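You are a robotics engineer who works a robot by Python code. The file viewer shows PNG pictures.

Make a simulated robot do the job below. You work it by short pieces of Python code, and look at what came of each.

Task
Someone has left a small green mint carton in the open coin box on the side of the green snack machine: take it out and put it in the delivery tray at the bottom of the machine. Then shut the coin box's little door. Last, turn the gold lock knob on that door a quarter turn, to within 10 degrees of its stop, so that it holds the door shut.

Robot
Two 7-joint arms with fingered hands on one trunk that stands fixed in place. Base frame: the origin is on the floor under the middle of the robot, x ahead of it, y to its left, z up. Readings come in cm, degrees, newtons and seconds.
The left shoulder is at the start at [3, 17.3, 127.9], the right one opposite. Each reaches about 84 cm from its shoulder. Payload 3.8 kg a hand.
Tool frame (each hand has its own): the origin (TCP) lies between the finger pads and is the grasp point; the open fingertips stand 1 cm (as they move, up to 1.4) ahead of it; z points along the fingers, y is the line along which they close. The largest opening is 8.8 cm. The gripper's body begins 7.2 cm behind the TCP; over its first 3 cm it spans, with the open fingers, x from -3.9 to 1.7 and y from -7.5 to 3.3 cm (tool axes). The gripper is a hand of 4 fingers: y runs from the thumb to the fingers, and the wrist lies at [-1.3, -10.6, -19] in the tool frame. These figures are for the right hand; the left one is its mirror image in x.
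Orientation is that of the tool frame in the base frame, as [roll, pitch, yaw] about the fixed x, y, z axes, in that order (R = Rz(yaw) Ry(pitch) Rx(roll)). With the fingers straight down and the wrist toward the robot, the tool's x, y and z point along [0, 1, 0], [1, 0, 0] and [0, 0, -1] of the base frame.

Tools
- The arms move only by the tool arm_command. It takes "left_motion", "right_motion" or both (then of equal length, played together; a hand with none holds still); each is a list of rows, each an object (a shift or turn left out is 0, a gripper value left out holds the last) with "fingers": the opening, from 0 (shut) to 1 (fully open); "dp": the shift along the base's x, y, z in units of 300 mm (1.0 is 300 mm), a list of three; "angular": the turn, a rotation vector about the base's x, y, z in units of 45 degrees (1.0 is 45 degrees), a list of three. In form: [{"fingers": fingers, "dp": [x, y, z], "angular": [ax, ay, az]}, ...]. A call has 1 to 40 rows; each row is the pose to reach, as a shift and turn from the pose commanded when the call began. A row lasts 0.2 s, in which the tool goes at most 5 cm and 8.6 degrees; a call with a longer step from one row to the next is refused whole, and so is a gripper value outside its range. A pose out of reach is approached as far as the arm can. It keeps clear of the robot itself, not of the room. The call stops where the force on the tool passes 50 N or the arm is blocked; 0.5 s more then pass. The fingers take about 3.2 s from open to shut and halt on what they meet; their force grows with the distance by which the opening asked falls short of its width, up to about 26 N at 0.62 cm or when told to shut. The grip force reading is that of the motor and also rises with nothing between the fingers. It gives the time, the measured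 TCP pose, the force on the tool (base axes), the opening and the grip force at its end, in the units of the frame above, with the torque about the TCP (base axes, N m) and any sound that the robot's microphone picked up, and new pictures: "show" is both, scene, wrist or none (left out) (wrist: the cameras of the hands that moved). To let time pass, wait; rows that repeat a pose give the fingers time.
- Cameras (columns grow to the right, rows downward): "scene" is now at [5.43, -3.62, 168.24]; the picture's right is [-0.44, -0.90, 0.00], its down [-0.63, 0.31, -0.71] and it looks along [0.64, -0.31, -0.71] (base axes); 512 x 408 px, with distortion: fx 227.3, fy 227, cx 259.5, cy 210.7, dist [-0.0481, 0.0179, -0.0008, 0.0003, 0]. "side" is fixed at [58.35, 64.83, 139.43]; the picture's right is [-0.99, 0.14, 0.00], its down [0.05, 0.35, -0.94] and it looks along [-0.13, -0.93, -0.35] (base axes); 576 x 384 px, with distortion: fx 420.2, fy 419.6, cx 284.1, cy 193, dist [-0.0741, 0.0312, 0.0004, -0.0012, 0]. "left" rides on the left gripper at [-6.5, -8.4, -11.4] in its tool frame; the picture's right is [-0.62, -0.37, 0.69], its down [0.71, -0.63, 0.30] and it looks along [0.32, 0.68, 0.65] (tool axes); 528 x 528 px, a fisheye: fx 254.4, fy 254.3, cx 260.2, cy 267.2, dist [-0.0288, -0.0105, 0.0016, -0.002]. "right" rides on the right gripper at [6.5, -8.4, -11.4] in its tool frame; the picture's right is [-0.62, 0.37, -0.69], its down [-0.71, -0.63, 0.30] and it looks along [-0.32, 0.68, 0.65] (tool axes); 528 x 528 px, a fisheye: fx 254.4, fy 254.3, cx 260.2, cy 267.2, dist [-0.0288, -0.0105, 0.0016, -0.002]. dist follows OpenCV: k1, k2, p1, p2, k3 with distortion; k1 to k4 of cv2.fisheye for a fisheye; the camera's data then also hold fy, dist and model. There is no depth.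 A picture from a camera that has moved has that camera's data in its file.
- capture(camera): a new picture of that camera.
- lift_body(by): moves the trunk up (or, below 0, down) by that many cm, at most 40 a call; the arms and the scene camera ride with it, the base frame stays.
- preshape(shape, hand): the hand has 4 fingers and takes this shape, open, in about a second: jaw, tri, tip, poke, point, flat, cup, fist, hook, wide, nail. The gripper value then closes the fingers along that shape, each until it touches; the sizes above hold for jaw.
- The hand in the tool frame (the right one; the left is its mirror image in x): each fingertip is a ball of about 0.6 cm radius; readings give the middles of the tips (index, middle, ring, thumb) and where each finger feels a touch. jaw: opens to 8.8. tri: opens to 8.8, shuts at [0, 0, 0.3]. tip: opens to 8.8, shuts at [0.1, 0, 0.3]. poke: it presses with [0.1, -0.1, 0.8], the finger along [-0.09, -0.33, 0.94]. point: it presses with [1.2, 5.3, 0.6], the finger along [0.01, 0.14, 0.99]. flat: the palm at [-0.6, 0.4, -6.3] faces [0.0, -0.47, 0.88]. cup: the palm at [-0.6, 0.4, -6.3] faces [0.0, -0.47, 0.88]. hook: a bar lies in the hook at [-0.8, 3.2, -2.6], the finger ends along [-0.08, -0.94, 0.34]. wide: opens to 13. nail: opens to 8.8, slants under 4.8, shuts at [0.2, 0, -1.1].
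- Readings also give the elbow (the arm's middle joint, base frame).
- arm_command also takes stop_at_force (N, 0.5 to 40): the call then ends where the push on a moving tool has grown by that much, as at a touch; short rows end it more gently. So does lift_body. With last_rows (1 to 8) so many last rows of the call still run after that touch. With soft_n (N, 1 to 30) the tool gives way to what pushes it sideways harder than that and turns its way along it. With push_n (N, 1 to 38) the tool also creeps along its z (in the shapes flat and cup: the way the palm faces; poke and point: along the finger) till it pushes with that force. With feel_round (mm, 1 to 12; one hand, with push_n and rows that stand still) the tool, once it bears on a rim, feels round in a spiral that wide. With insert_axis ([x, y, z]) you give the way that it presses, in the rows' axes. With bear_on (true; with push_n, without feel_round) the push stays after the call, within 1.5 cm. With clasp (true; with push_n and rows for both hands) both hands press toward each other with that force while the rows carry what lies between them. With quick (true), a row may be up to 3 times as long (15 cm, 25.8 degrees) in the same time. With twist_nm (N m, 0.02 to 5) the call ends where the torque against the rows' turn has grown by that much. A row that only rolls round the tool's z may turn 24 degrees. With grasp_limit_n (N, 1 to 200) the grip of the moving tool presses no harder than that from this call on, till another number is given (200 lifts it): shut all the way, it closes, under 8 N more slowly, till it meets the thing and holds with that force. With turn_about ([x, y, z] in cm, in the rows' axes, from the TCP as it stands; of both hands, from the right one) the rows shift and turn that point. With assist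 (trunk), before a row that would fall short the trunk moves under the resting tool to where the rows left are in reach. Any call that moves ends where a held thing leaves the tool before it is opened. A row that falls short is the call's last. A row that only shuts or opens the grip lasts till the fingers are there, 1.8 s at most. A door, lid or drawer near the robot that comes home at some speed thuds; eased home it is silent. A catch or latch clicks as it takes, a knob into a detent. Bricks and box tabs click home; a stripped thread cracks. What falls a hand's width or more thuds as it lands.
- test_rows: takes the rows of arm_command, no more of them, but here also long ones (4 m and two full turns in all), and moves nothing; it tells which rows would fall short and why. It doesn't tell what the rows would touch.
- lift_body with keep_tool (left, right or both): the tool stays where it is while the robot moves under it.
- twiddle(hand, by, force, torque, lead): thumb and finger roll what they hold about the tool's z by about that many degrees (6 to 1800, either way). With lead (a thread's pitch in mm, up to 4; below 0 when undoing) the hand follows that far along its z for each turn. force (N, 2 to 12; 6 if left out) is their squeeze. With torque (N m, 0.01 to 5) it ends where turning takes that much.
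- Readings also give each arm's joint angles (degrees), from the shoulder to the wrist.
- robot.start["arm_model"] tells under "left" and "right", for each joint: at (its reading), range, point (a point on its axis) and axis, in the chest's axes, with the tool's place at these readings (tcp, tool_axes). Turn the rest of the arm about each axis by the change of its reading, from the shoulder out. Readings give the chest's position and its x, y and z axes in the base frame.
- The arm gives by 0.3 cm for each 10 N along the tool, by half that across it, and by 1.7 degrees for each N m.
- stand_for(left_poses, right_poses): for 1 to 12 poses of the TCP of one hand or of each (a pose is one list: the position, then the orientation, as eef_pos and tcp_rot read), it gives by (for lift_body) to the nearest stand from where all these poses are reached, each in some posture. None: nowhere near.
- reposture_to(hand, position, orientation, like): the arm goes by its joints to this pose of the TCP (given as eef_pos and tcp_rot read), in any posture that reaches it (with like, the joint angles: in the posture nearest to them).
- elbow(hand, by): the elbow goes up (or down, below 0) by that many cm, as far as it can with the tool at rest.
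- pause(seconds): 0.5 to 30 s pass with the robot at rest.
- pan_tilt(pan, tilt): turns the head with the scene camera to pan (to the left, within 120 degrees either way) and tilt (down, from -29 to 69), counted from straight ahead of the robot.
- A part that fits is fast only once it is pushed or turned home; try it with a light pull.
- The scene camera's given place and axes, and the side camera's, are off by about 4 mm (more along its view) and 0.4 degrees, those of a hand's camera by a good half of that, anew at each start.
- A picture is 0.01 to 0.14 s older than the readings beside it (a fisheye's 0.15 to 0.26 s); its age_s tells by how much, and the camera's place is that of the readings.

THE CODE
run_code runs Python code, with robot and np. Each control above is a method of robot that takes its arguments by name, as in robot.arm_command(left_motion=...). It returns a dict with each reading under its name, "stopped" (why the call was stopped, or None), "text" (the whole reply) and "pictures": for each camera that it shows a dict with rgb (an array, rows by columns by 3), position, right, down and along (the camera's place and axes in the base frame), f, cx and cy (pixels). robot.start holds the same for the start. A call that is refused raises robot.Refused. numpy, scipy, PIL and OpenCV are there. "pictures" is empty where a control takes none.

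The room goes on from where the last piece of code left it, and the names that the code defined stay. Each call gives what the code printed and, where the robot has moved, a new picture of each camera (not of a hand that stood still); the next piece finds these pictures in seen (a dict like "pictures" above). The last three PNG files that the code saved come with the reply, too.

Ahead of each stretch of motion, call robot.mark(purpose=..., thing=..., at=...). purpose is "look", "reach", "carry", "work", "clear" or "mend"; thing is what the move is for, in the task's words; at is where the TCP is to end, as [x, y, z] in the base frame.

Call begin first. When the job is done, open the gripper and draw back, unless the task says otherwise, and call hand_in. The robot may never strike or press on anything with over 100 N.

Request:
begin()

```text
The code runs in /workdir/runs/start0.
time: 0.0
left_eef_pos: [57.84, -4.56, 128.26]
left_tcp_rot: [-180.0, 0.1, 90.0]
left_wrist_force: [0.9, -0.6, 0.2]
left_torque: [0.01, 0.02, 0.01]
left_grip_width: 8.78
left_grasp_force: 0.0
left_shape: jaw
left_fingertips: [[-0.41, 4.86, 0.35], [0.93, 5.02, 0.27], [2.36, 5.0, 0.03], [-0.01, -5.03, 0.09]]
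left_joint angles: [-37.3, 40.8, -11.2, 78.2, -39.4, 42.7, 48.7]
left_elbow: [21.84, 11.96, 153.33]
right_eef_pos: [30.12, -37.11, 123.95]
right_tcp_rot: [-179.9, 0.0, 90.1]
right_wrist_force: [-0.2, -0.2, -0.4]
right_torque: [0.04, -0.03, -0.02]
right_grip_width: 8.76
right_grasp_force: 0.1
right_shape: jaw
right_fingertips: [[0.5, 4.85, 0.18], [-0.92, 5.0, 0.24], [-2.31, 5.03, -0.02], [0.12, -5.07, 0.13]]
right_joint angles: [29.9, -17.3, -9.3, 134.2, 18.2, 23.8, -60.7]
right_elbow: [-2.82, -25.6, 158.65]
trunk travel left (down, up): [-28.6, 30.4]
chest position: [0.03, 0.07, 128.0]
chest axes: [[1.0, 0.0, -0.0002], [0.0, 1.0, 0.0001], [0.0002, -0.0001, 1.0]]
head pan, tilt: [-25.9, 44.9]
at 0 s; pictures: scene, right, left, side
```

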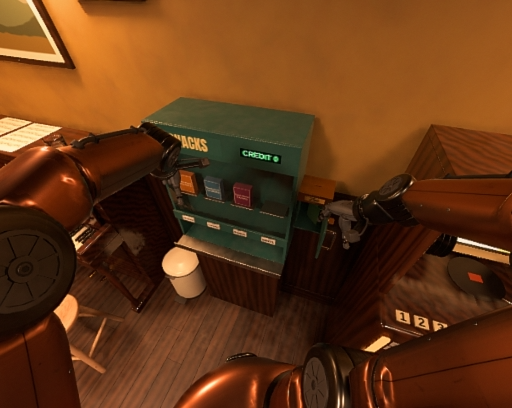

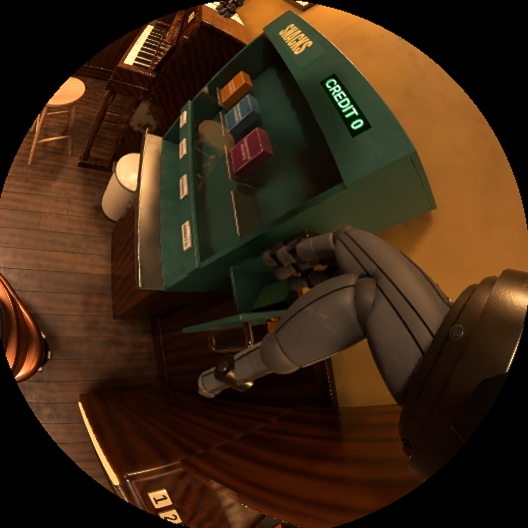

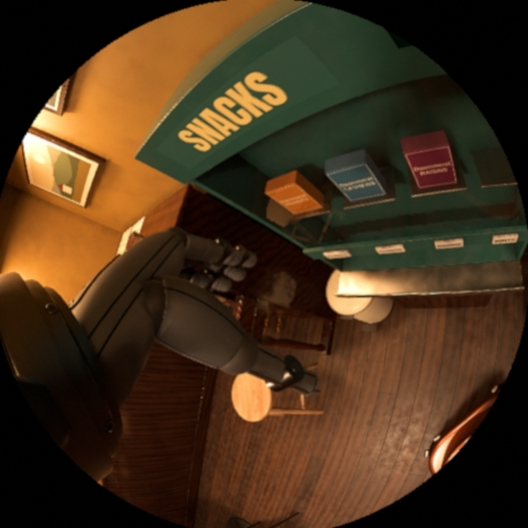

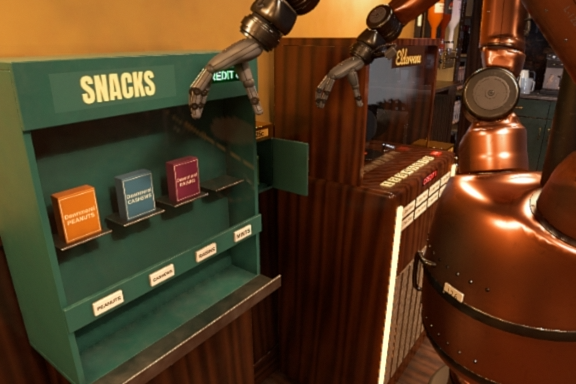

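```python
import cv2, pickle
from PIL import Image
S=robot.start
print(S.keys())
print(S['arm_model'])
for k,p in S['pictures'].items():
    print(k,{a:(b if a!='rgb' else b.shape) for a,b in p.items()})
P0=S['pictures']
def crop(p,box,s,name,gamma=0.7):
    im=p['rgb'][box[1]:box[3],box[0]:box[2]]
    im=(255*(im/255.)**gamma).astype(np.uint8)
    im=cv2.resize(im,None,fx=s,fy=s,interpolation=cv2.INTER_CUBIC)
    Image.fromarray(im).save(name)
crop(P0['scene'],(270,150,390,280),8,'a.png')
crop(P0['right'],(160,220,340,410),5,'b.png')
crop(P0['side'],(220,90,340,220),8,'c.png')
```

```text
dict_keys(['stopped', 'text', 'time', 'left_eef_pos', 'left_tcp_rot', 'left_wrist_force', 'left_torque', 'left_grip_width', 'left_grasp_force', 'left_shape', 'left_fingertips', 'left_joint angles', 'left_elbow', 'right_eef_pos', 'right_tcp_rot', 'right_wrist_force', 'right_torque', 'right_grip_width', 'right_grasp_force', 'right_shape', 'right_fingertips', 'right_joint angles', 'right_elbow', 'trunk travel left (down, up)', 'chest position', 'chest axes', 'head pan, tilt', 'pictures', 'arm_model'])
{'left': {'at': [-37.29, 40.75, -11.16, 78.22, -39.36, 42.74, 48.73], 'range': [[-129.0, 129.0], [-84.0, 118.0], [-147.0, 147.0], [2.0, 147.0], [-164.0, 164.0], [-115.0, 115.0], [-172.0, 172.0]], 'point': [[2.98, 11.93, -14.83], [2.97, 17.36, 0.03], [7.99, 16.28, 8.22], [22.23, 11.99, 25.57], [31.13, 7.11, 25.87], [47.32, -3.22, 19.47], [51.53, -3.22, 13.88]], 'axis': [[-0.0002, 0.343, 0.9394], [0.6059, 0.7473, -0.2728], [-0.5192, 0.1116, -0.8474], [0.4777, 0.86, -0.1794], [-0.7998, 0.5102, 0.3162], [0.5999, 0.6601, 0.4521], [-0.6023, 0.0006, 0.7983]], 'slides': [False, False, False, False, False, False, False], 'tcp': [57.92, -4.49, 0.49], 'tool_axes': [[-0.0002, 1.0, -0.0009], [1.0, 0.0002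, 0.0005], [0.0006, -0.0009, -1.0]]}, 'right': {'at': [29.9, -17.34, -9.29, 134.19, 18.24, 23.78, -60.65], 'range': [[-129.0, 129.0], [-84.0, 118.0], [-147.0, 147.0], [2.0, 147.0], [-164.0, 164.0], [-115.0, 115.0], [-172.0, 172.0]], 'point': [[2.98, -11.91, -14.83], [2.97, -17.33, 0.03], [0.47, -19.15, 9.19], [-2.75, -25.77, 30.82], [5.16, -31.27, 27.57], [19.49, -38.39, 15.18], [23.7, -38.4, 9.59]], 'axis': [[0.0002, 0.3428, -0.9394], [0.4984, 0.8144, 0.2973], [-0.2585, -0.1877, 0.9476], [0.6254, 0.7151, 0.3123], [0.7081, -0.352, -0.6121], [0.6966, 0.4901, 0.524], [0.6014, -0.0006, -0.7989]], 'slides': [False, False, False, False, False, False, False], 'tcp': [30.07, -37.15, -3.81], 'tool_axes': [[0.0004, 1.0, -0.0006], [1.0, -0.0004, -0.0005], [-0.0005, -0.0005, -1.0]]}}
scene {'position': array([  5.43,  -3.62, 168.24]), 'right': array([-0.4374, -0.8992,  0.    ]), 'down': array([-0.6347,  0.3088, -0.7083]), 'along': array([ 0.637 , -0.3099, -0.7059]), 'f': 227.3, 'cx': 259.5, 'cy': 210.7, 'fy': 227.0, 'dist': array([-0.0481,  0.0179, -0.0008,  0.0003,  0.    ]), 'model': 'radial', 'age_s': 0.047, 'rgb': (408, 512, 3)}
right {'position': array([ 21.74, -30.75, 135.52]), 'right': array([ 0.3693, -0.6197,  0.6926]), 'down': array([-0.6308, -0.7144, -0.3029]), 'along': array([ 0.6824, -0.3249, -0.6547]), 'f': 254.4, 'cx': 260.2, 'cy': 267.2, 'fy': 254.3, 'dist': array([-0.0288, -0.0105,  0.0016, -0.002 ]), 'model': 'fisheye', 'age_s': 0.177, 'rgb': (528, 528, 3)}
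left {'position': array([ 49.7 , -11.11, 139.61]), 'right': array([-0.3677, -0.6205, -0.6927]), 'down': array([-0.6307,  0.7138, -0.3045]), 'along': array([ 0.6834,  0.3249, -0.6538]), 'f': 254.4, 'cx': 260.2, 'cy': 267.2, 'fy': 254.3, 'dist': array([-0.0288, -0.0105,  0.0016, -0.002 ]), 'model': 'fisheye', 'age_s': 0.174, 'rgb': (528, 528, 3)}
side {'position': array([ 58.35,  64.83, 139.43]), 'right': array([-0.9903,  0.1388,  0.    ]), 'down': array([ 0.0485,  0.3459, -0.937 ]), 'along': array([-0.1301, -0.9279, -0.3493]), 'f': 420.2, 'cx': 284.1, 'cy': 193.0, 'fy': 419.6, 'dist': array([-0.0741,  0.0312,  0.0004, -0.0012,  0.    ]), 'model': 'radial', 'age_s': 0.123, 'rgb': (384, 576, 3)}
at 0 s; pictures: a.png, b.png, c.png
```

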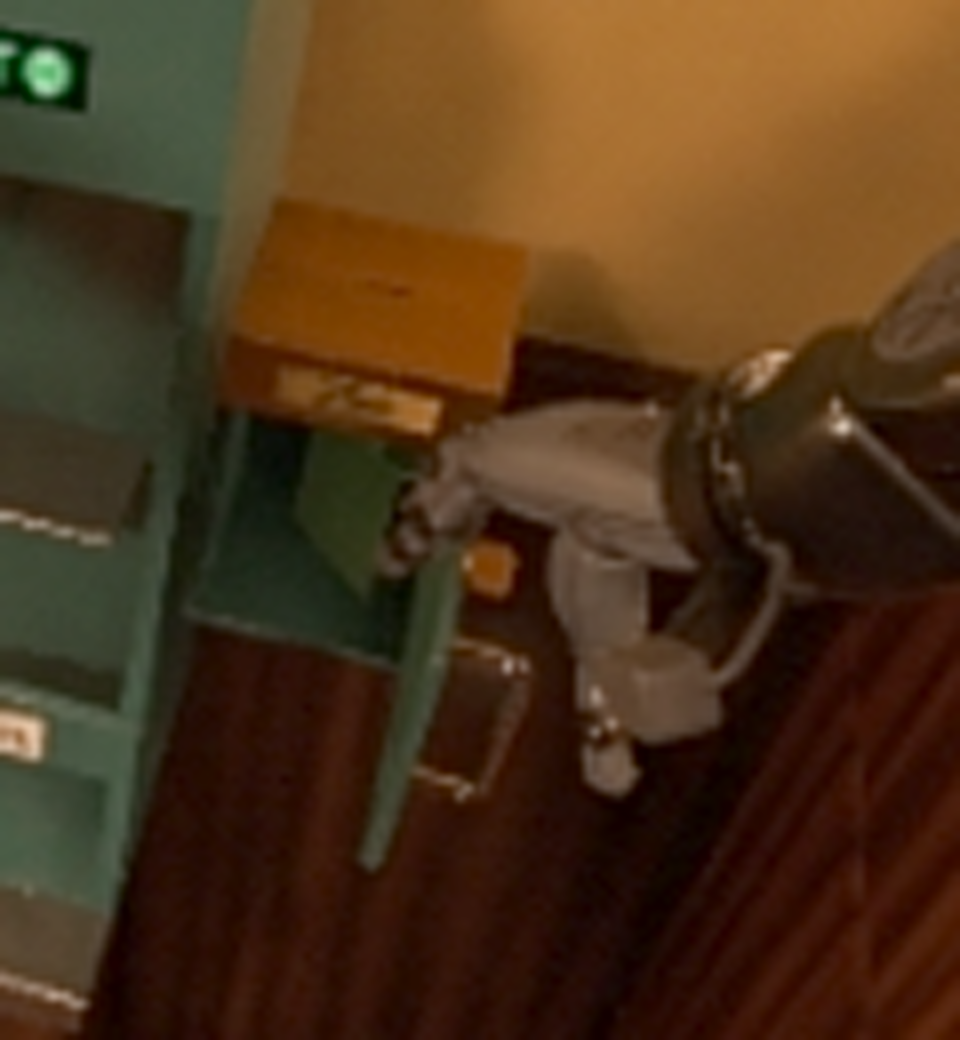

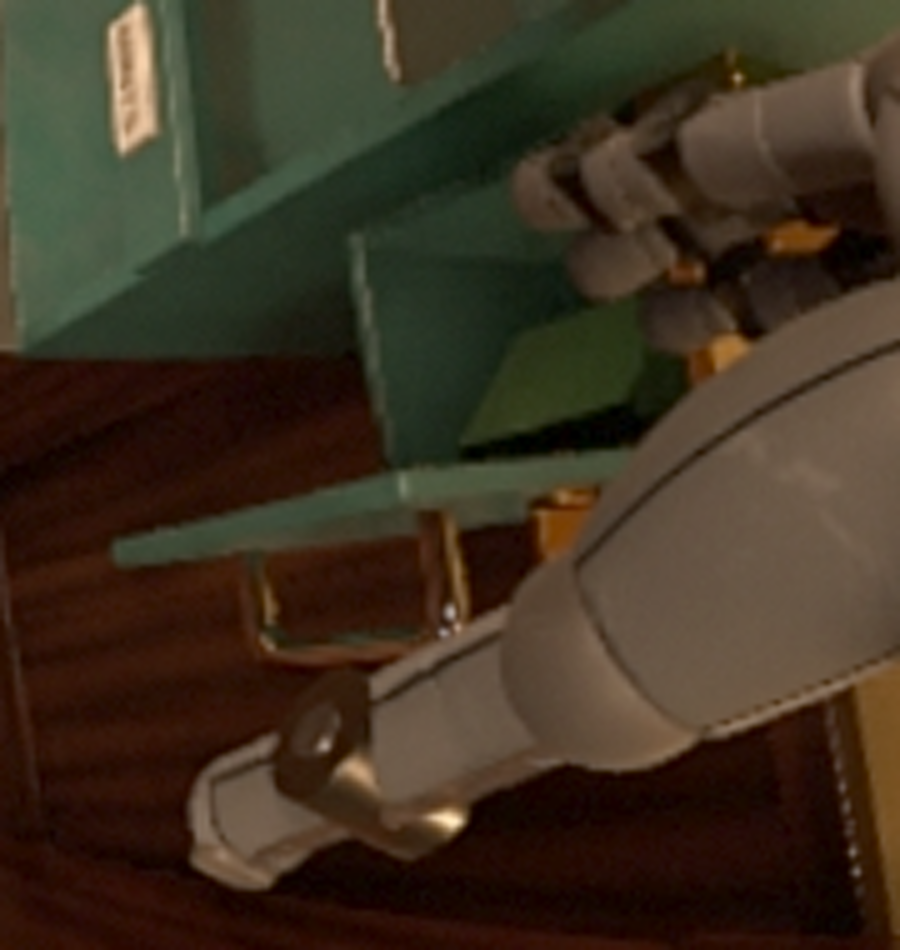

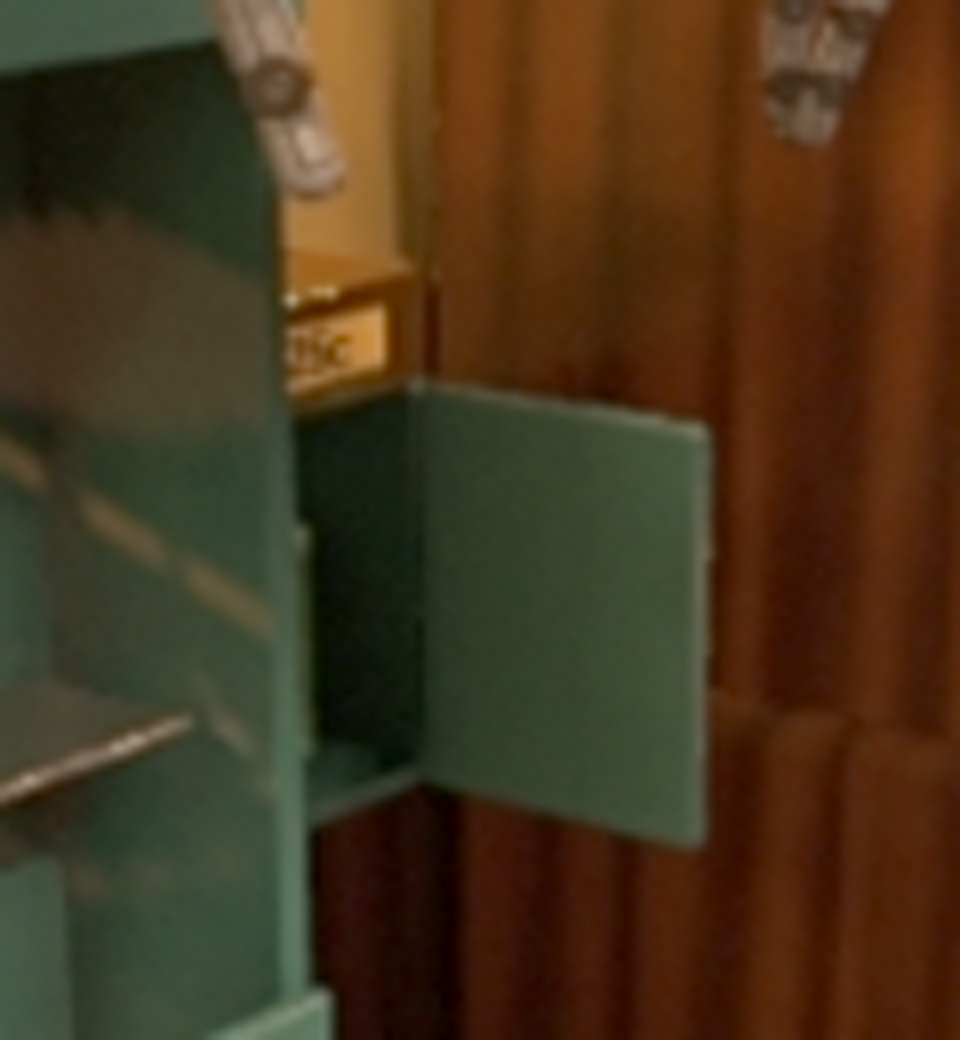

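```python
from scipy.spatial.transform import Rotation as Rot
np.set_printoptions(precision=2,suppress=True,linewidth=160)
def K(p): return np.array([[p['f'],0,p['cx']],[0,p['fy'],p['cy']],[0,0,1.]])
def Rc(p): return np.array([p['right'],p['down'],p['along']]).T
def ray(p,uv):
    uv=np.array(uv,float).reshape(1,1,2)
    if p['model']=='fisheye':
        x=(uv[0,0,0]-p['cx'])/p['f']; y=(uv[0,0,1]-p['cy'])/p['fy']
        rd=np.hypot(x,y); k=p['dist']; th=rd
        for i in range(30):
            th=rd/(1+k[0]*th**2+k[1]*th**4+k[2]*th**6+k[3]*th**8)
        d=np.array([x/rd*np.sin(th),y/rd*np.sin(th),np.cos(th)])
    else:
        n=cv2.undistortPoints(uv,K(p),np.array(p['dist']))[0,0]
        d=np.array([n[0],n[1],1.])
    d=Rc(p)@d
    return np.array(p['position'],float),d/np.linalg.norm(d)
def proj(p,X):
    X=np.array(X,float).reshape(-1,3)
    c=(X-p['position'])@Rc(p)
    if p['model']=='fisheye':
        r=np.hypot(c[:,0],c[:,1])+1e-12; th=np.arctan2(r,c[:,2]); k=p['dist']
        rd=th*(1+k[0]*th**2+k[1]*th**4+k[2]*th**6+k[3]*th**8)
        return np.c_[p['cx']+p['f']*rd*c[:,0]/r,p['cy']+p['fy']*rd*c[:,1]/r]
    return cv2.projectPoints(c,np.zeros(3),np.zeros(3),K(p),np.array(p['dist']))[0][:,0]
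def tri(*obs):
    A=np.zeros((3,3));b=np.zeros(3);rs=[]
    for p,uv in obs:
        o,d=ray(p,uv); M=np.eye(3)-np.outer(d,d);A+=M;b+=M@o;rs.append((o,M))
    X=np.linalg.solve(A,b)
    return X,[round(float(np.linalg.norm(M@(X-o))),2) for o,M in rs]
def onplane(p,uv,n,c):
    o,d=ray(p,uv); n=np.array(n,float); return o+d*(c-n@o)/(n@d)
def avg(cam,n=8):
    ps=[robot.capture(camera=cam)['pictures'][cam] for i in range(n)]
    p=dict(ps[-1]); p['rgb']=np.mean([q['rgb'].astype(float) for q in ps],0); return p
def crop(p,box,s,name,gamma=0.7,pts=None,lines=None,grid=True,gain=1.0):
    im=p['rgb'][box[1]:box[3],box[0]:box[2]].astype(np.float32)
    im=cv2.resize(im,None,fx=s,fy=s,interpolation=cv2.INTER_CUBIC)
    im=(255*(np.clip(im*gain,0,255)/255.)**gamma).astype(np.uint8).copy()
    f=lambda uv:(int(round((uv[0]-box[0]+.5)*s-.5)),int(round((uv[1]-box[1]+.5)*s-.5)))
    if grid:
        st=10 if s>=5 else 20 if s>=2.5 else 50
        for u in range((box[0]//st+1)*st,box[2],st):
            x=f((u,0))[0]; cv2.line(im,(x,0),(x,8),(255,255,255),1); cv2.putText(im,str(u),(x-12,20),0,0.4,(255,255,255),1)
        for v in range((box[1]//st+1)*st,box[3],st):
            y=f((0,v))[1]; cv2.line(im,(0,y),(8,y),(255,255,255),1); cv2.putText(im,str(v),(10,y+4),0,0.4,(255,255,255),1)
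    if pts is not None:
        for uv in proj(p,pts): cv2.circle(im,f(uv),3,(255,0,255),1)
    if lines is not None:
        for a,b in lines:
            q=proj(p,np.linspace(a,b,12))
            for i in range(11): cv2.line(im,f(q[i]),f(q[i+1]),(0,255,255),1,cv2.LINE_AA)
    Image.fromarray(im).save(name)
A0={c:avg(c,10) for c in ['scene','side','right','left']}
def un(box,s,x,y): return (box[0]+(x+.5)/s-.5,box[1]+(y+.5)/s-.5)
sc=lambda x,y:(A0['scene'],un((270,150),8,x,y))
rh=lambda x,y:(A0['right'],un((160,220),5,x,y))
sd=lambda x,y:(A0['side'],un((220,90),8,x,y))
print('door bottom free',tri(sc(365,868),rh(114,545),sd(700,848)))
print('door top free',tri(rh(402,472),sd(702,430)))
print('floor front left',tri(sc(190,610),rh(355,238)))
print('gold top front right',tri(sc(505,392),sd(418,272)))
crop(A0['scene'],(270,150,390,280),8,'a.png',0.6)
crop(A0['scene'],(130,80,350,320),4,'b.png')
crop(A0['side'],(0,30,340,384),3,'c.png')
```

```text
door bottom free (array([ 37.37, -42.15,  98.29]), [0.6, 0.52, 0.47])
door top free (array([ 37.21, -42.61, 112.97]), [0.22, 0.22])
floor front left (array([ 56.61, -44.52,  95.42]), [0.02, 0.02])
gold top front right (array([ 45.77, -50.79, 116.97]), [0.26, 0.26])
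at 0 s; pictures: a.png, b.png, c.png
```

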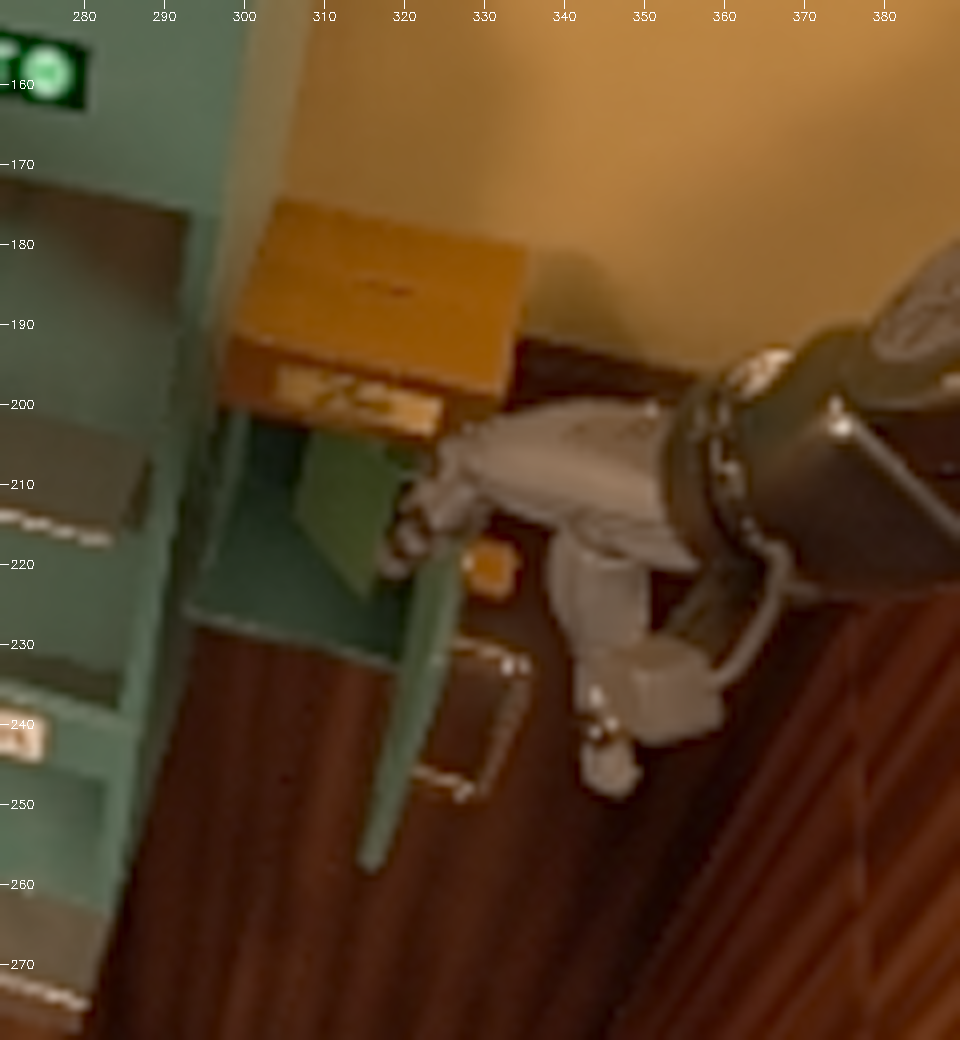

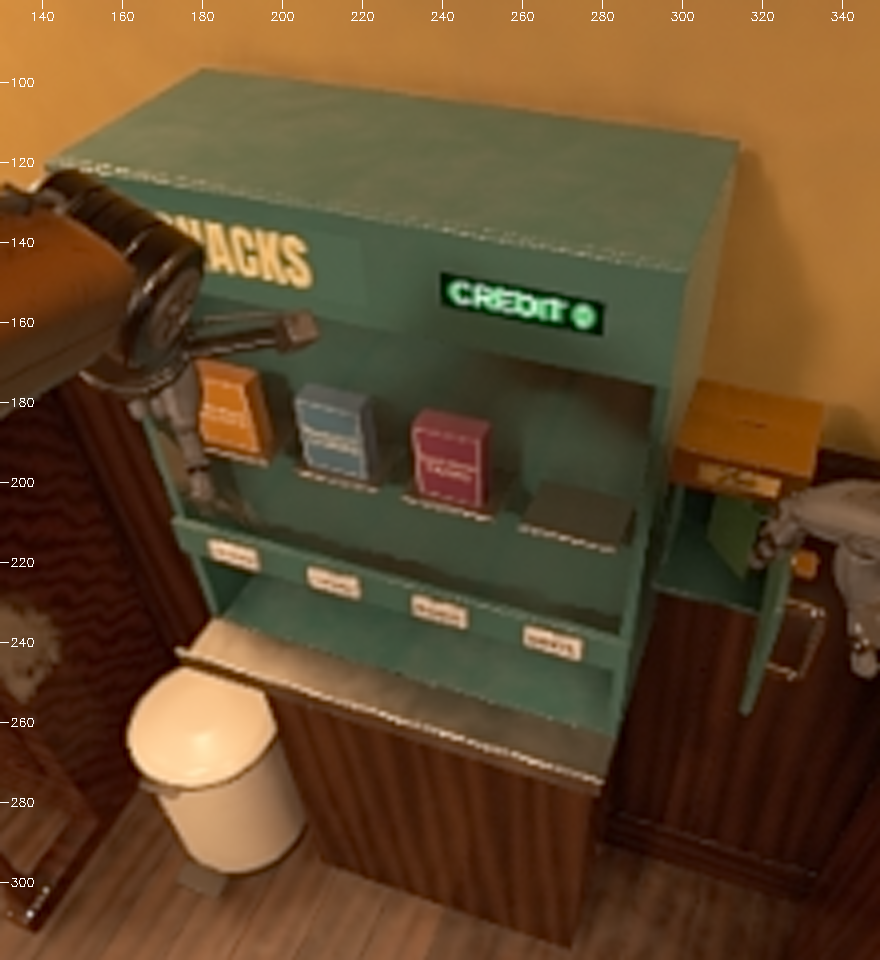

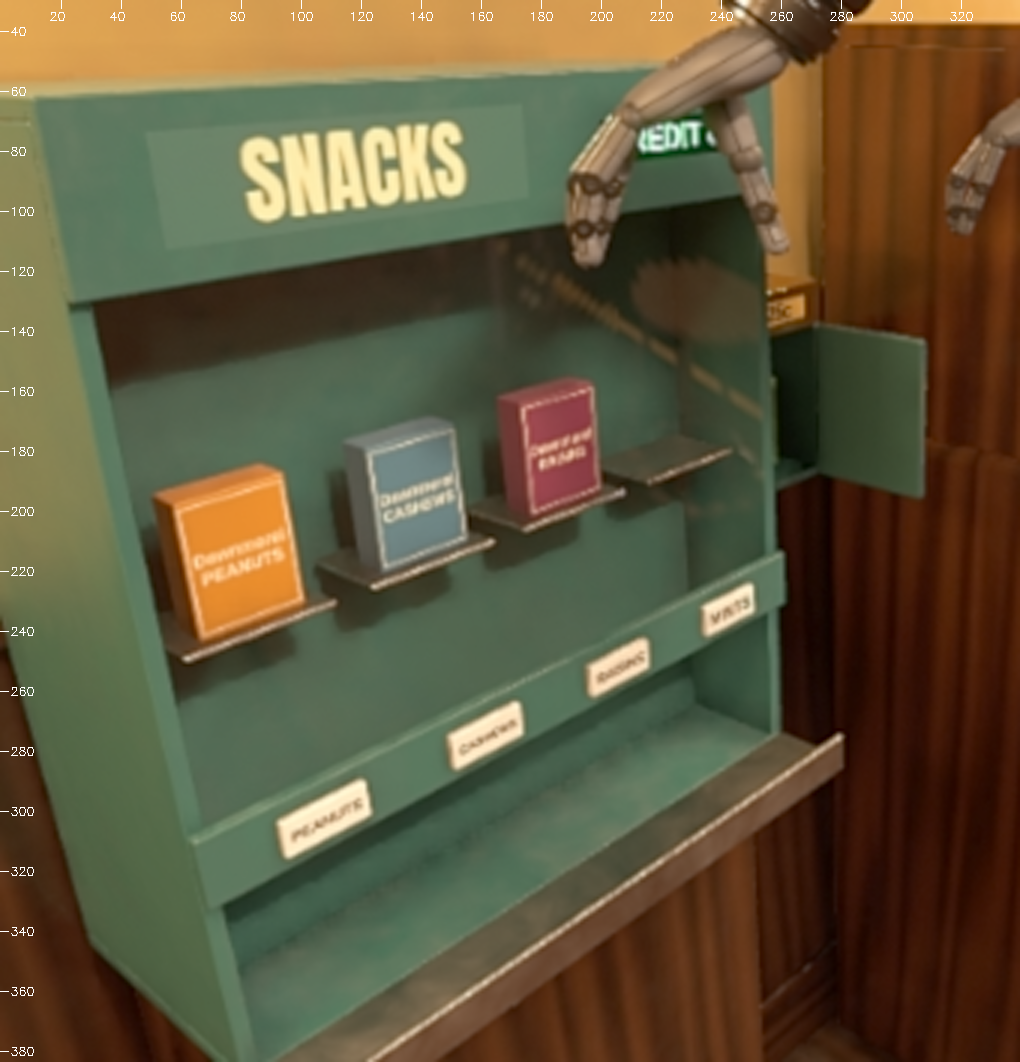

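```python
crop(A0['right'],(110,0,450,340),3,'a.png',0.6)
crop(A0['left'],(120,0,528,340),2.5,'b.png',0.6)
crop(A0['right'],(170,240,310,380),7,'c.png',0.5)
```

```text
at 0 s; pictures: a.png, b.png, c.png
```

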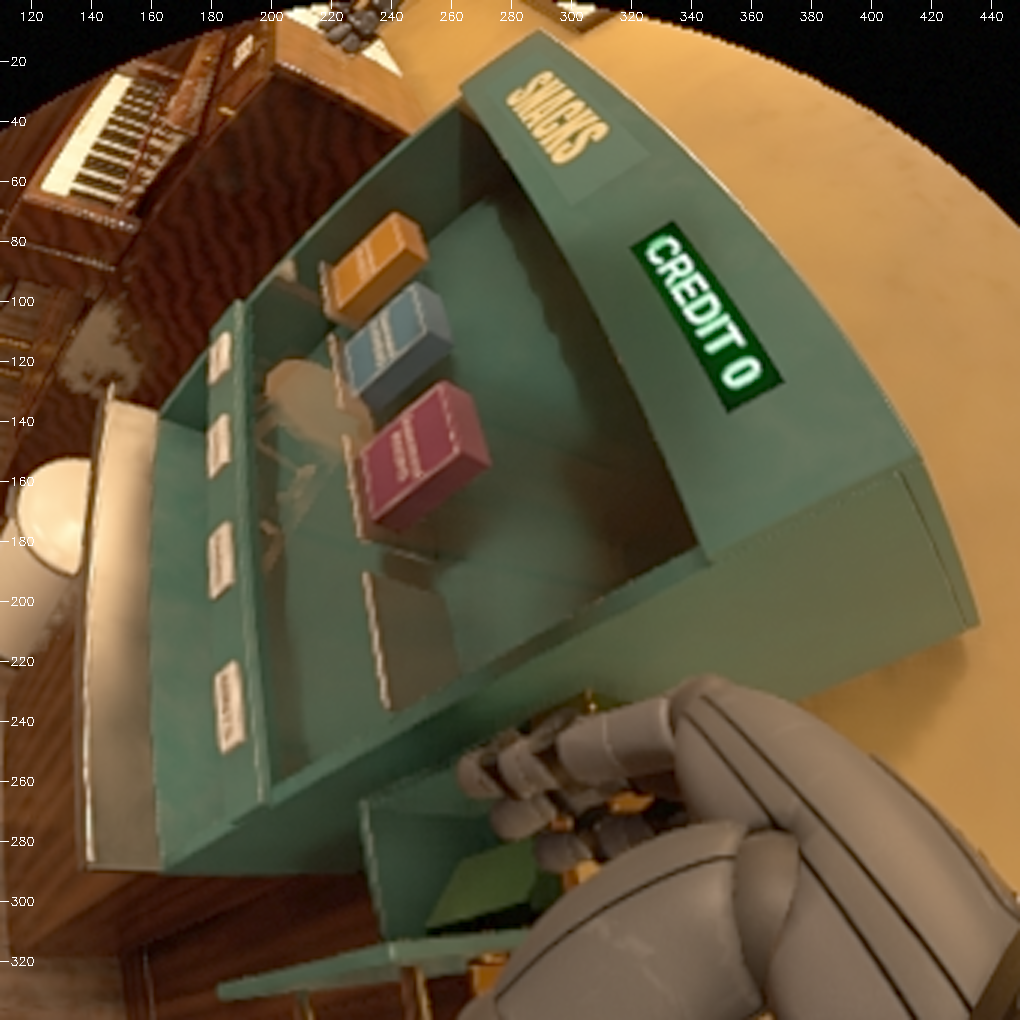

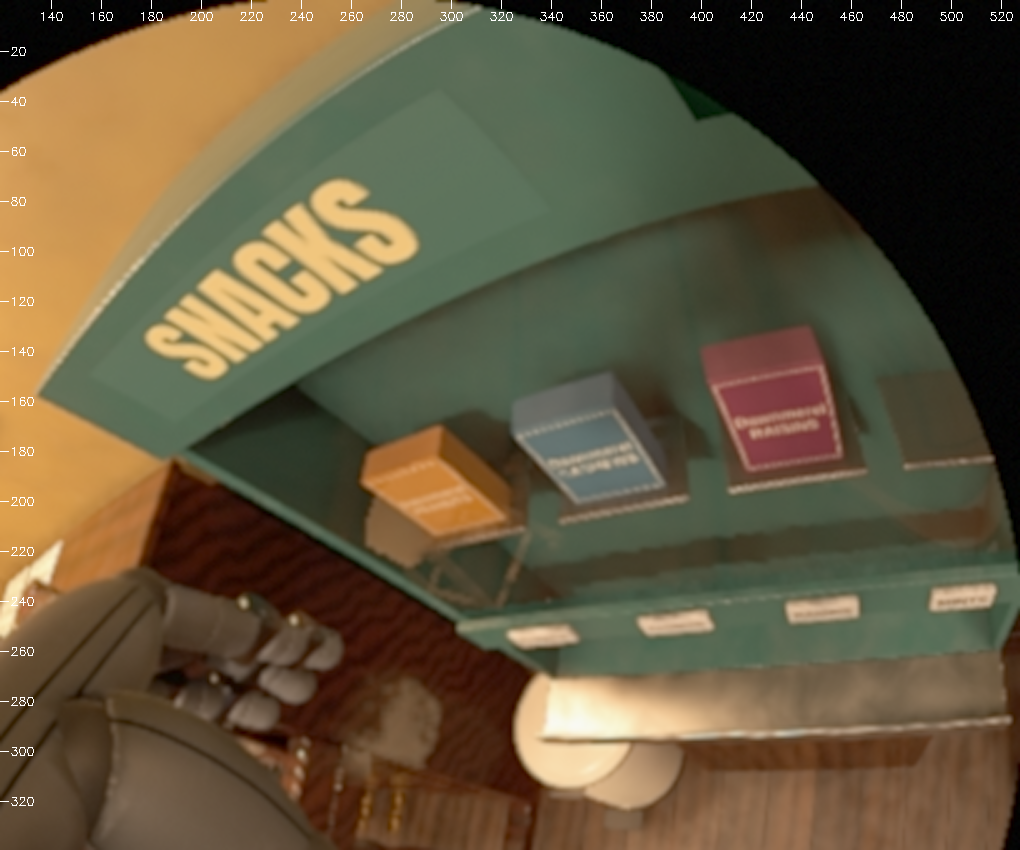

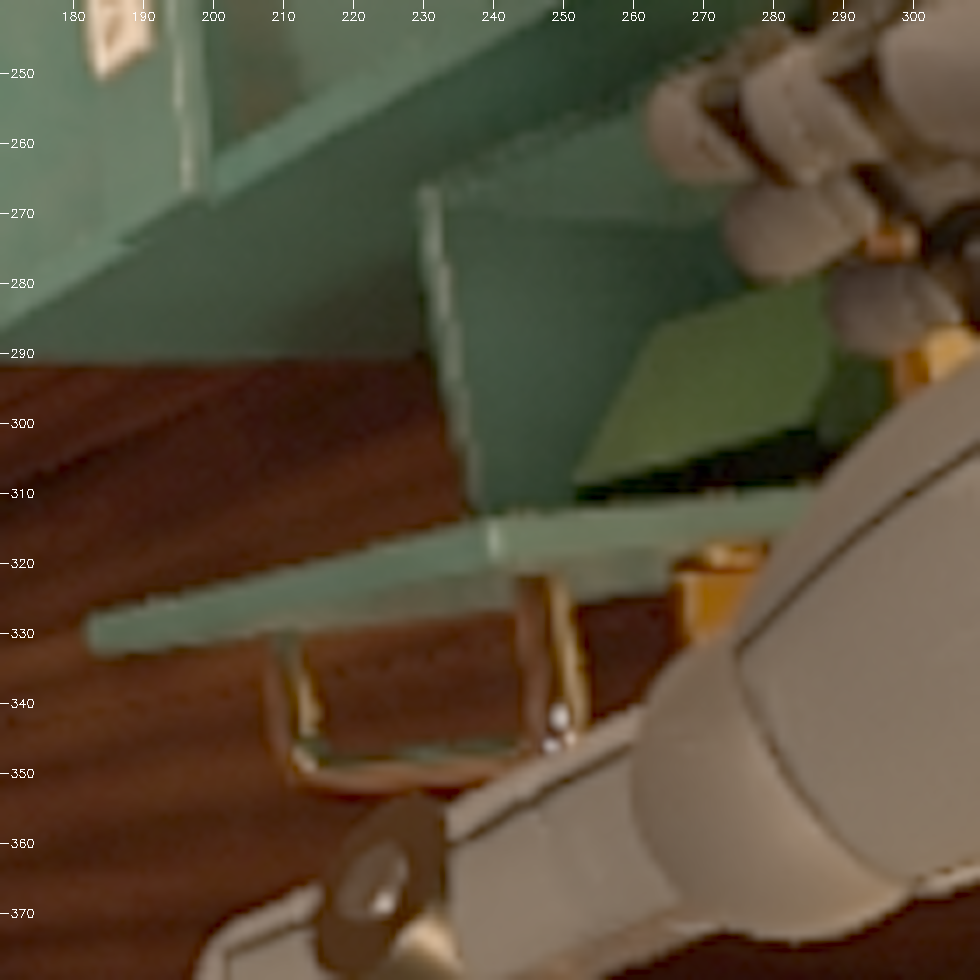

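```python
from scipy.optimize import least_squares
s4=lambda x,y:('scene',un((130,80),4,x,y))
d3=lambda x,y:('side',un((0,30),3,x,y))
r3=lambda x,y:('right',un((110,0),3,x,y))
l2=lambda x,y:('left',un((120,0),2.5,x,y))
s8=lambda x,y:('scene',un((270,150),8,x,y))
r7=lambda x,y:('right',un((170,240),7,x,y))
d8=lambda x,y:('side',un((220,90),8,x,y))
OBS={
'topFL':[s4(45,163),d3(35,97),r3(540,30),l2(38,393)],
'topFR':[s4(686,270),r3(921,457)],
'topBR':[s4(740,142),r3(979,625)],
'hdrBL':[d3(70,303),r3(460,90),l2(165,459)],
'hdrBR':[s4(668,386),r3(712,563)],
'lipL':[s4(177,650),r3(111,386),l2(541,738)],
'lipR':[s4(602,782),d3(842,736),r3(90,862),l2(1010,719)],
'lab1':[s4(233,554),d3(324,819),r3(219,357),l2(543,637)],
'lab2':[s4(334,582),d3(485,736),r3(218,445),l2(676,622)],
'lab3':[s4(439,612),d3(618,668),r3(221,560),l2(823,608)],
'lab4':[s4(553,644),d3(728,609),r3(229,706),l2(963,597)],
'crTL':[s4(441,272),r3(673,221)],'crTR':[s4(604,303),r3(784,380)],'crBR':[s4(602,335),r3(729,412)],'crBL':[s4(442,304),r3(630,247),l2(696,120)],
'sh4R':[s4(616,549),d3(731,451),r3(388,709)],
'sh4L':[s4(520,527),d3(652,481),r3(366,573),l2(905,467)],
'stripTL':[s4(173,519),d3(190,842),r3(238,301),l2(457,627)],
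'stripTR':[d3(782,552),r3(264,803)],
'trayBR':[s4(617,735),d3(779,733),r3(162,868),l2(1000,650)],
'trayBL':[s4(214,617),r3(158,412),l2(552,677)],
'doorBF':[s8(360,865),r7(86,622),d8(700,848)],
'doorTF':[r7(492,520),d8(702,430)],
'boxFL':[s8(190,610),r7(428,190)],
'goldFR':[s8(505,392),d8(418,272)],
'goldFL':[s8(232,334),r3(590,695)],
}
def adj(p,x):
    q=dict(p); R=Rot.from_rotvec(x[3:6]).as_matrix()
    q['position']=np.array(p['position'])+x[:3]
    for k in ['right','down','along']: q[k]=R@p[k]
    return q
def bundle(cams,OBS,sig):
    names=list(cams); pn=list(OBS)
    X0=np.array([tri(*[(cams[c],uv) for c,uv in OBS[k]])[0] for k in pn])
    def res(x):
        cs={c:adj(cams[c],x[6*i:6*i+6]) for i,c in enumerate(names)}
        X=x[6*len(names):].reshape(-1,3); r=[]
        for j,k in enumerate(pn):
            for c,uv in OBS[k]: r+=list((proj(cs[c],X[j])[0]-uv)/0.6)
        for i,c in enumerate(names):
            r+=list(x[6*i:6*i+3]/sig[c][0])+list(x[6*i+3:6*i+6]/np.radians(sig[c][1]))
        return np.array(r)
    s=least_squares(res,np.r_[np.zeros(6*len(names)),X0.ravel()],loss='soft_l1')
    x=s.x
    for i,c in enumerate(names): print(c,x[6*i:6*i+3],np.degrees(x[6*i+3:6*i+6]))
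    print('rms',np.sqrt(np.mean(s.fun**2)))
    return {c:adj(cams[c],x[6*i:6*i+6]) for i,c in enumerate(names)},dict(zip(pn,x[6*len(names):].reshape(-1,3))),{c:x[6*i:6*i+6] for i,c in enumerate(names)}
B0,PT,ADJ=bundle(A0,OBS,{'scene':(.35,.35),'side':(.35,.35),'right':(.2,.22),'left':(.2,.22)})
for a,b in [('topFL','topFR'),('lipL','lipR'),('lab1','lab4'),('stripTL','stripTR'),('trayBL','trayBR'),('goldFL','goldFR')]:
    d=PT[a]-PT[b]; print(a,b,np.degrees(np.arctan2(d[1],d[0])),np.linalg.norm(d),d[2])
for k in PT: print(k,PT[k],tri(*[(B0[c],uv) for c,uv in OBS[k]])[1])
```

```text
scene [-0.23 -0.18  0.27] [-0.3   0.36 -0.11]
side [ 0.28 -0.06  0.07] [-0.12 -0.05  0.01]
right [ 0.07  0.16 -0.19] [-0.09 -0.09  0.05]
left [-0.08 -0.06  0.05] [0.08 0.07 0.1 ]
rms 0.42474025563901624
topFL topFR 45.07514845250414 53.87844572609694 -0.10915690473657946
lipL lipR 45.29328403146099 52.86187487814549 0.561923216552259
lab1 lab4 45.07931859858017 38.21021125015266 -0.10049895963595645
stripTL stripTR 44.86262990080819 54.00261760223688 -0.11488926111806563
trayBL trayBR 45.03497232363158 53.42230358833866 0.3634384259501502
goldFL goldFR 45.910049604954104 11.802514263785298 0.0734918420320696
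topFL [ 88.61  -0.92 136.88] [0.01, 0.06, 0.07, 0.01]
topFR [ 50.56 -39.07 136.98] [0.07, 0.07]
topBR [ 67.15 -55.52 136.87] [0.02, 0.02]
hdrBL [ 88.92  -0.88 127.03] [0.04, 0.11, 0.12]
hdrBR [ 50.7  -39.23 127.15] [0.15, 0.15]
lipL [83.06  3.33 79.06] [0.41, 0.12, 0.33]
lipR [ 45.87 -34.24  78.49] [0.17, 0.04, 0.1, 0.14]
lab1 [82.7  -5.86 92.58] [0.06, 0.03, 0.01, 0.04]
lab2 [ 73.81 -14.95  92.52] [0.08, 0.03, 0.1, 0.05]
lab3 [ 64.8  -23.98  92.51] [0.05, 0.04, 0.05, 0.11]
lab4 [ 55.72 -32.91  92.68] [0.14, 0.1, 0.08, 0.04]
crTL [ 63.14 -25.79 133.5 ] [0.02, 0.02]
crTR [ 53.97 -34.7  133.58] [0.0, 0.0]
crBR [ 54.08 -34.79 130.74] [0.02, 0.02]
crBL [ 63.35 -25.72 130.62] [0.08, 0.04, 0.05]
sh4R [ 54.84 -38.95 104.87] [0.06, 0.04, 0.02]
sh4L [ 61.59 -31.93 104.94] [0.02, 0.07, 0.06, 0.1]
stripTL [88.84 -0.79 94.98] [0.07, 0.04, 0.12, 0.16]
stripTR [ 50.56 -38.89  95.09] [0.05, 0.05]
trayBR [ 51.18 -39.34  76.3 ] [0.31, 0.13, 0.14, 0.21]
trayBL [88.93 -1.54 76.66] [0.09, 0.14, 0.19]
doorBF [ 37.35 -42.4   98.37] [0.08, 0.04, 0.11]
doorTF [ 37.38 -42.44 113.12] [0.03, 0.03]
boxFL [ 52.94 -42.81  99.77] [0.01, 0.01]
goldFR [ 45.79 -51.92 116.86] [0.04, 0.04]
goldFL [ 54.   -43.45 116.93] [0.05, 0.05]
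at 0 s; pictures: none, as the robot has not moved
```

```python
RM=Rot.from_euler('z',-45,degrees=True).as_matrix()
toM=lambda X:np.array(X,float)@RM
toB=lambda X:np.array(X,float)@RM.T
U,V,Z=RM.T
for k in PT: print(k,toM(PT[k]))
def op(o,n,c,C=None): return toM(onplane((C or B0)[o[0]],o[1],n,c))
def tr(*o):
    X,e=tri(*[(B0[c],uv) for c,uv in o]); return toM(X),e
for z in (98.3,98.8,99.3):
    print(z,'boxFL',op(s8(190,610),Z,z),op(r7(428,190),Z,z),'front edge',op(s8(395,663),Z,z),op(r7(478,510),Z,z),op(d8(415,768),Z,z))
    print(' carton near bottom',op(s8(361,598),Z,z),op(r7(574,485),Z,z),'far-left bottom',op(s8(296,520),Z,z),op(r7(660,325),Z,z))
print('gold back',op(s8(277,200),Z,116.9),op(s8(528,247),Z,116.9))
print('handle top',tr(s8(522,665),r7(555,738)),'bottom',tr(s8(470,795),r7(305,768)))
print('knob',tr(s8(490,565),r7(725,600)))
crop(B0['scene'],(290,190,340,240),20,'a.png',0.6,gain=2)
crop(B0['side'],(240,120,320,200),12,'b.png',0.6,gain=1.6)
crop(B0['right'],(240,260,310,330),14,'c.png',0.6,gain=2)
```

```text
topFL [ 63.31  62.   136.88]
topFR [ 63.38   8.13 136.98]
topBR [ 86.74   8.22 136.87]
hdrBL [ 63.49  62.26 127.03]
hdrBR [ 63.59   8.11 127.15]
lipL [56.37 61.09 79.06]
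lipR [56.64  8.23 78.49]
lab1 [62.62 54.34 92.58]
lab2 [62.76 41.62 92.52]
lab3 [62.78 28.87 92.51]
lab4 [62.67 16.13 92.68]
crTL [ 62.89  26.41 133.5 ]
crTR [ 62.7   13.63 133.58]
crBR [ 62.84  13.64 130.74]
crBL [ 62.98  26.61 130.62]
sh4R [ 66.32  11.23 104.87]
sh4L [ 66.13  20.97 104.94]
stripTL [63.38 62.26 94.98]
stripTR [63.25  8.26 95.09]
trayBR [64.    8.37 76.3 ]
trayBL [63.97 61.8  76.66]
doorBF [56.39 -3.57 98.37]
doorTF [ 56.44  -3.58 113.12]
boxFL [67.7   7.16 99.77]
goldFR [ 69.09  -4.34 116.86]
goldFL [ 68.9    7.46 116.93]
98.3 boxFL [69.03  7.3  98.3 ] [68.96  7.72 98.3 ] front edge [68.97 -3.23 98.3 ] [68.92 -1.52 98.3 ] [69.49 -4.3  98.3 ]
 carton near bottom [72.76 -0.9  98.3 ] [72.69 -1.01 98.3 ] far-left bottom [77.22  3.34 98.3 ] [77.56  3.83 98.3 ]
98.8 boxFL [68.59  7.25 98.8 ] [68.53  7.53 98.8 ] front edge [68.53 -3.2  98.8 ] [68.48 -1.58 98.8 ] [68.6  -3.19 98.8 ]
 carton near bottom [72.29 -0.88 98.8 ] [72.2  -1.08 98.8 ] far-left bottom [76.71  3.32 98.8 ] [77.01  3.69 98.8 ]
99.3 boxFL [68.14  7.21 99.3 ] [68.1   7.34 99.3 ] front edge [68.08 -3.17 99.3 ] [68.05 -1.64 99.3 ] [67.7  -2.08 99.3 ]
 carton near bottom [71.81 -0.87 99.3 ] [71.72 -1.15 99.3 ] far-left bottom [76.21  3.31 99.3 ] [76.46  3.56 99.3 ]
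gold back [ 79.33   7.53 116.9 ] [ 79.67  -4.28 116.9 ]
handle top (array([ 58.8 ,  -7.42, 111.29]), [0.14, 0.14]) bottom (array([60.99, -7.64, 99.66]), [0.0, 0.0])
knob (array([ 64.31,  -5.47, 110.98]), [0.16, 0.16])
at 0 s; pictures: a.png, b.png, c.png
```

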